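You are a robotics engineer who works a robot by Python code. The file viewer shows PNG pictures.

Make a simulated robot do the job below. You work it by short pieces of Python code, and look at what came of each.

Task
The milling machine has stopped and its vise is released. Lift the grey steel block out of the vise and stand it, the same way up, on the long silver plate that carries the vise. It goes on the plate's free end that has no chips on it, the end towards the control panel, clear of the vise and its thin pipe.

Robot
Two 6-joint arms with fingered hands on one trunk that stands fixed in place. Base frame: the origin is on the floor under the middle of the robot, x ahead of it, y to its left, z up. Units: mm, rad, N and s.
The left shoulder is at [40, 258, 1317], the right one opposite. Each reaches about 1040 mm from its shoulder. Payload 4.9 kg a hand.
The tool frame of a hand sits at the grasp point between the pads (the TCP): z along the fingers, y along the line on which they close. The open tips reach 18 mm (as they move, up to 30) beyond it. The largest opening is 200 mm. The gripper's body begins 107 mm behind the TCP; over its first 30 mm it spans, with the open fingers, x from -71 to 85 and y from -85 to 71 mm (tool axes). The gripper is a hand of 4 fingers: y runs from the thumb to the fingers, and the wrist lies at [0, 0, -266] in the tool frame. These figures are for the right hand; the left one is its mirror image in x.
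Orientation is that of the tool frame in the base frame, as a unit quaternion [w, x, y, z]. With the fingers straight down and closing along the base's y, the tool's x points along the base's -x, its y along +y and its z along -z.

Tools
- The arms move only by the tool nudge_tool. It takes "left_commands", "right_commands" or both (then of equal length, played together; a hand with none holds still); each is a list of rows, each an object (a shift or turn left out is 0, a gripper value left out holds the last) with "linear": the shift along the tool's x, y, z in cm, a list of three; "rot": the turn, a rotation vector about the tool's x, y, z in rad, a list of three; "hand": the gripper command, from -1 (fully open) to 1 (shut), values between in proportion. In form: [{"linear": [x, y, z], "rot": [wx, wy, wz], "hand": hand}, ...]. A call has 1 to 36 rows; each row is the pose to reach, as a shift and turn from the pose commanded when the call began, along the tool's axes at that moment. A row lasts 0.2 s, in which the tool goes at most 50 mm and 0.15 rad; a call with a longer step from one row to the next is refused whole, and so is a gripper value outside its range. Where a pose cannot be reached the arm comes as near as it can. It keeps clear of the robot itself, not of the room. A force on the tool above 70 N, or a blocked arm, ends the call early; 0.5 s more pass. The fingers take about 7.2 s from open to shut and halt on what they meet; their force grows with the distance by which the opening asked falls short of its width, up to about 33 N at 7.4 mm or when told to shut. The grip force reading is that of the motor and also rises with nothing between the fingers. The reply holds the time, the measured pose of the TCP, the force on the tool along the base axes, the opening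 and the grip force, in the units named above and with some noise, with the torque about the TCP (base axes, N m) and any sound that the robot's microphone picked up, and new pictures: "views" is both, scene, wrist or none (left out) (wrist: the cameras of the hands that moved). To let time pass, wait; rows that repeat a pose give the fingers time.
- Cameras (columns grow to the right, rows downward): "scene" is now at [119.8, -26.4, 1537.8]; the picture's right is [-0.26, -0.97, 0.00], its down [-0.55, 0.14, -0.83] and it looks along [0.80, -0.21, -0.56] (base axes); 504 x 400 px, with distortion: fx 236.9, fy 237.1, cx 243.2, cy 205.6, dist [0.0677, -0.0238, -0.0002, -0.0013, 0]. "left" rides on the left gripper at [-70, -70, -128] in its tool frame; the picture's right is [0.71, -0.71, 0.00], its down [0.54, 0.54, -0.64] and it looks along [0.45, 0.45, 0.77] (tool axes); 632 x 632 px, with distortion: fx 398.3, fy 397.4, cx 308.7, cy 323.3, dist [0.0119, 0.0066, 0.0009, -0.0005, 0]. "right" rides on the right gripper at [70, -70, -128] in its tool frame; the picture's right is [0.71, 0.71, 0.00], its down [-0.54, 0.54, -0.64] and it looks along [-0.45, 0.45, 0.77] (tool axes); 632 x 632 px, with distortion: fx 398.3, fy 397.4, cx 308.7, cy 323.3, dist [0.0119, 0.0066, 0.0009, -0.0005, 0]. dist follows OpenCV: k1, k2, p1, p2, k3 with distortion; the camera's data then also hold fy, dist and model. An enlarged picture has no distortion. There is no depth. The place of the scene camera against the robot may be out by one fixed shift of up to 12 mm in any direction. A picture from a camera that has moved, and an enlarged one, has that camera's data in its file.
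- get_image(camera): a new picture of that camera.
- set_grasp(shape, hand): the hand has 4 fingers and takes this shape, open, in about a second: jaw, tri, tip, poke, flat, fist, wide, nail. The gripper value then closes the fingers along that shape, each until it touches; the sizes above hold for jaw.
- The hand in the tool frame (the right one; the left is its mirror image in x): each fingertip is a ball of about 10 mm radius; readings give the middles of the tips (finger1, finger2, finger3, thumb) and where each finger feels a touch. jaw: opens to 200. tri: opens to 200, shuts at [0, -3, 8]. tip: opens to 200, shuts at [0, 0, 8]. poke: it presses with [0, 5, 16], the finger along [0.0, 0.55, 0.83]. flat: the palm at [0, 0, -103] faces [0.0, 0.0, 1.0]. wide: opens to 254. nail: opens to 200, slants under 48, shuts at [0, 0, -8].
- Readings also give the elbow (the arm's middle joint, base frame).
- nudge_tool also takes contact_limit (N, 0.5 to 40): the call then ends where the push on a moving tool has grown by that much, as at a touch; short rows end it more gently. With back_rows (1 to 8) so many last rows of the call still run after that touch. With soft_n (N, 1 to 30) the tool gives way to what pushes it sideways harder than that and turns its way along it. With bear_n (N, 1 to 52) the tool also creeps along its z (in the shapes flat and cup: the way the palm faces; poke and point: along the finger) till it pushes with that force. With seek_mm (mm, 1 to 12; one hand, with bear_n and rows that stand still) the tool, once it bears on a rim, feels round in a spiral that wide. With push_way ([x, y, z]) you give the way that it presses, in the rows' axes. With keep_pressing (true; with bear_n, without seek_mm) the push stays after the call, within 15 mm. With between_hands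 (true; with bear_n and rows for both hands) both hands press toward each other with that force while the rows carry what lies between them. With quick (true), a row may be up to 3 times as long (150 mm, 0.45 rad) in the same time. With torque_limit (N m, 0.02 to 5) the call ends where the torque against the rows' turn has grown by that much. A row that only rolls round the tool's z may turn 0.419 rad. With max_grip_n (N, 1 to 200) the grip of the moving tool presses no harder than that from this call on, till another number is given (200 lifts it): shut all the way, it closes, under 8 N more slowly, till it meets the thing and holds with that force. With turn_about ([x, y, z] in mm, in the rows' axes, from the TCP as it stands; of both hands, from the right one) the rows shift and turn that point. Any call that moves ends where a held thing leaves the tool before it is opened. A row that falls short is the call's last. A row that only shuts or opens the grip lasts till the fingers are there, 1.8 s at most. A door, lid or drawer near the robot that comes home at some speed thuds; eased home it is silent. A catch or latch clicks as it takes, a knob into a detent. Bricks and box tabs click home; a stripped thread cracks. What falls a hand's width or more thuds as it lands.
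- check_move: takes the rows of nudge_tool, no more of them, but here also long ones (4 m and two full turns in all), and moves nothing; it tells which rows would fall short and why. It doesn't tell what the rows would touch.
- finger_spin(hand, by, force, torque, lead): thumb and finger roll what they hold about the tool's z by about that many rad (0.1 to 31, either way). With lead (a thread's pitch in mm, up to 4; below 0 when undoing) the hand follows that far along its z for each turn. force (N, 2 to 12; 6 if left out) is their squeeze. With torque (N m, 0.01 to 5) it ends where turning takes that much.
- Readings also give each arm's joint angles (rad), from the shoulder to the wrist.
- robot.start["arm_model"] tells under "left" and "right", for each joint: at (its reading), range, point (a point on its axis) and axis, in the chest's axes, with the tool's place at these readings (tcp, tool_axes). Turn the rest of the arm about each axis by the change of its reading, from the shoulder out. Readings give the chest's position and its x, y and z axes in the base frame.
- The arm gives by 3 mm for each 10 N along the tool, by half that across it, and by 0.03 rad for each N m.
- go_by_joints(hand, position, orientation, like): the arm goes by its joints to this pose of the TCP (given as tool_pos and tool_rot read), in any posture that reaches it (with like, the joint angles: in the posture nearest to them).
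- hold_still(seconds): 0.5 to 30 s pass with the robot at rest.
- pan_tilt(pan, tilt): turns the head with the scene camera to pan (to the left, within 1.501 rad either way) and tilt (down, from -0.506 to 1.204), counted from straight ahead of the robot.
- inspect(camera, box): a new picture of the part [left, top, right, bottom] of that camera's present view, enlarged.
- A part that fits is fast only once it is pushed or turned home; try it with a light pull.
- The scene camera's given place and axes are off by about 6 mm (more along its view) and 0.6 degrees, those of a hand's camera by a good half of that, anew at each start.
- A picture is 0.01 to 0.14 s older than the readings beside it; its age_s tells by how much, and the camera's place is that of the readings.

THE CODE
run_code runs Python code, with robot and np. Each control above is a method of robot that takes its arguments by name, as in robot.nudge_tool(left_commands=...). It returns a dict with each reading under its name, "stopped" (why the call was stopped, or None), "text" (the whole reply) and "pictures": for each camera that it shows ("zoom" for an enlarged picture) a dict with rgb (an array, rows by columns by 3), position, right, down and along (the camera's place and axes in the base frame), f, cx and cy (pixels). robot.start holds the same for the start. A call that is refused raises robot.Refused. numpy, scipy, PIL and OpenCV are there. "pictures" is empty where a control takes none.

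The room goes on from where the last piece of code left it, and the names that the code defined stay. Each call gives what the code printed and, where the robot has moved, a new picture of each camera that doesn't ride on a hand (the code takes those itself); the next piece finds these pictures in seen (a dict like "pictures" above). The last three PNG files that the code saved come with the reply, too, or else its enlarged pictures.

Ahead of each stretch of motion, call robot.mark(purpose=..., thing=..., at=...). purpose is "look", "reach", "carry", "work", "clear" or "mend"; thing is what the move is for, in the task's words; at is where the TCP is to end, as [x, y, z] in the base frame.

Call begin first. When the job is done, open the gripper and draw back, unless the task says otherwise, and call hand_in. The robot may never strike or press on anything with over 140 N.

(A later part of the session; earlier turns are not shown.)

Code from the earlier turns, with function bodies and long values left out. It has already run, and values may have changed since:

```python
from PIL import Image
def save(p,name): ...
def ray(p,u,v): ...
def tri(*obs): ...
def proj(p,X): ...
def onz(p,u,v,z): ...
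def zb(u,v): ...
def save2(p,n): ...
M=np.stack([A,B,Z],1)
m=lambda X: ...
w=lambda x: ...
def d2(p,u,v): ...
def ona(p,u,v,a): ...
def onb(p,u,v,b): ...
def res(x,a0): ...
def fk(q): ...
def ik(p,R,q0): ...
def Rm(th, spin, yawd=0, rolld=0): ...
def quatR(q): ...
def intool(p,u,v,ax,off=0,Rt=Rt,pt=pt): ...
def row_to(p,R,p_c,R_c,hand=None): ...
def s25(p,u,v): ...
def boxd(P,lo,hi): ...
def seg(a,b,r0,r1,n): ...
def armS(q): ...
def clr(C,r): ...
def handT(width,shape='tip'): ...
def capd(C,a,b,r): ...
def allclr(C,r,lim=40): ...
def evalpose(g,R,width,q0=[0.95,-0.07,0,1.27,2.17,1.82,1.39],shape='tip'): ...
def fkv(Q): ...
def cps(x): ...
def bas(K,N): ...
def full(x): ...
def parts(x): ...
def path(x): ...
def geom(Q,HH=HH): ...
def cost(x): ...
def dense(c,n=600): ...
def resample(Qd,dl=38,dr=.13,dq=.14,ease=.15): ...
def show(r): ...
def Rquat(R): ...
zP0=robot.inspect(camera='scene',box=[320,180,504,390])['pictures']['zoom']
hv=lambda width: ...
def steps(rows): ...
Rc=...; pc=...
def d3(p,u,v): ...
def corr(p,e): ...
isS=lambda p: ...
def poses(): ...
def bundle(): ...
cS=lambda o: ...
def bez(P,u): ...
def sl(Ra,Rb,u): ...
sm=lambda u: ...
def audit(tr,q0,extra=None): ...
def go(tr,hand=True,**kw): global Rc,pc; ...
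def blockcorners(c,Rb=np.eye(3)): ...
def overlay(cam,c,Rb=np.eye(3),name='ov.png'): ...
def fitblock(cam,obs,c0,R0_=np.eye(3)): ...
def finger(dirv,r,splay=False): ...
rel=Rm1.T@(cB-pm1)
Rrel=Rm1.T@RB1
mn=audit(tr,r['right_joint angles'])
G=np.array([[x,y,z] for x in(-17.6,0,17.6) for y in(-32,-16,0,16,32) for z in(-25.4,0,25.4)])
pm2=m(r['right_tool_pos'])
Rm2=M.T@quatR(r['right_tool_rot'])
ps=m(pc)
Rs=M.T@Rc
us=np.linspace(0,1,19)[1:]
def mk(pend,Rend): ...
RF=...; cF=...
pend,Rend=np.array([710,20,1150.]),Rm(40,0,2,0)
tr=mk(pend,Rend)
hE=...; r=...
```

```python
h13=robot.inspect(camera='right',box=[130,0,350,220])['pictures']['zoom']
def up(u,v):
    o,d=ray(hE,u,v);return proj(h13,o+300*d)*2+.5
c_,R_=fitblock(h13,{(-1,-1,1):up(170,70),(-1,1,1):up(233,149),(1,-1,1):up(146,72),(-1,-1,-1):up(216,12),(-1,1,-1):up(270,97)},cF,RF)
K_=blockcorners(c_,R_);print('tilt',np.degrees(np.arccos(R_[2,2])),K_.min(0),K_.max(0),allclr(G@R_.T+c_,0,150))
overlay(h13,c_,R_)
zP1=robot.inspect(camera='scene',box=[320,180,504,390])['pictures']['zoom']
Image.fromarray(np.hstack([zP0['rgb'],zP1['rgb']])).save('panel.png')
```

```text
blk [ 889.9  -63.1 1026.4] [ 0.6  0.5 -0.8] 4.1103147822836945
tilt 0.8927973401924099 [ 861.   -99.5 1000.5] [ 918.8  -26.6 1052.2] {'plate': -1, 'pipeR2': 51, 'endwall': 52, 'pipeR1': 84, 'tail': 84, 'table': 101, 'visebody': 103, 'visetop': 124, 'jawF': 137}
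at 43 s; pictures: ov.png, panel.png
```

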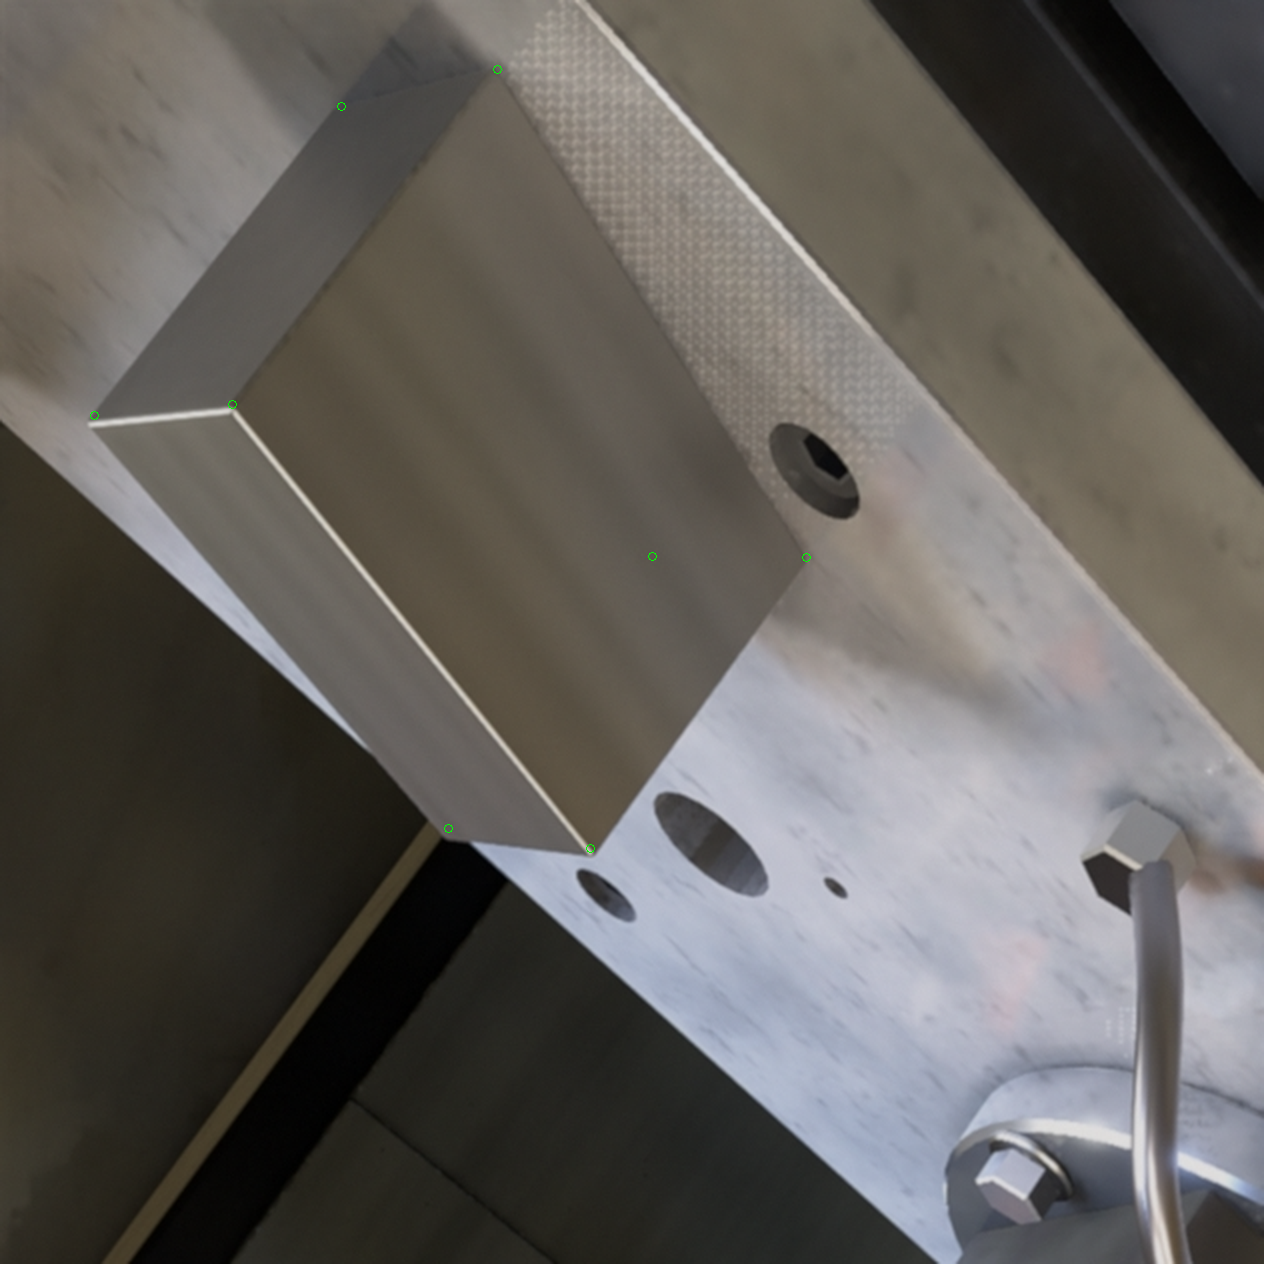

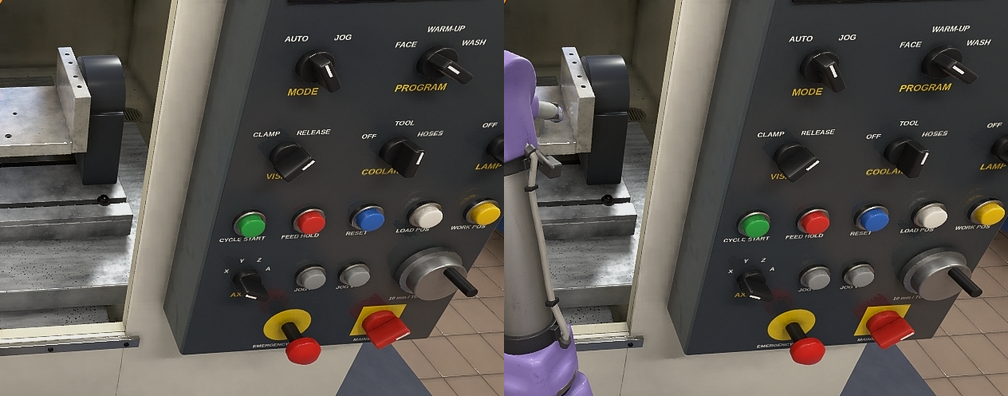

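Request:
hand_in()

```text
Handed in.
```

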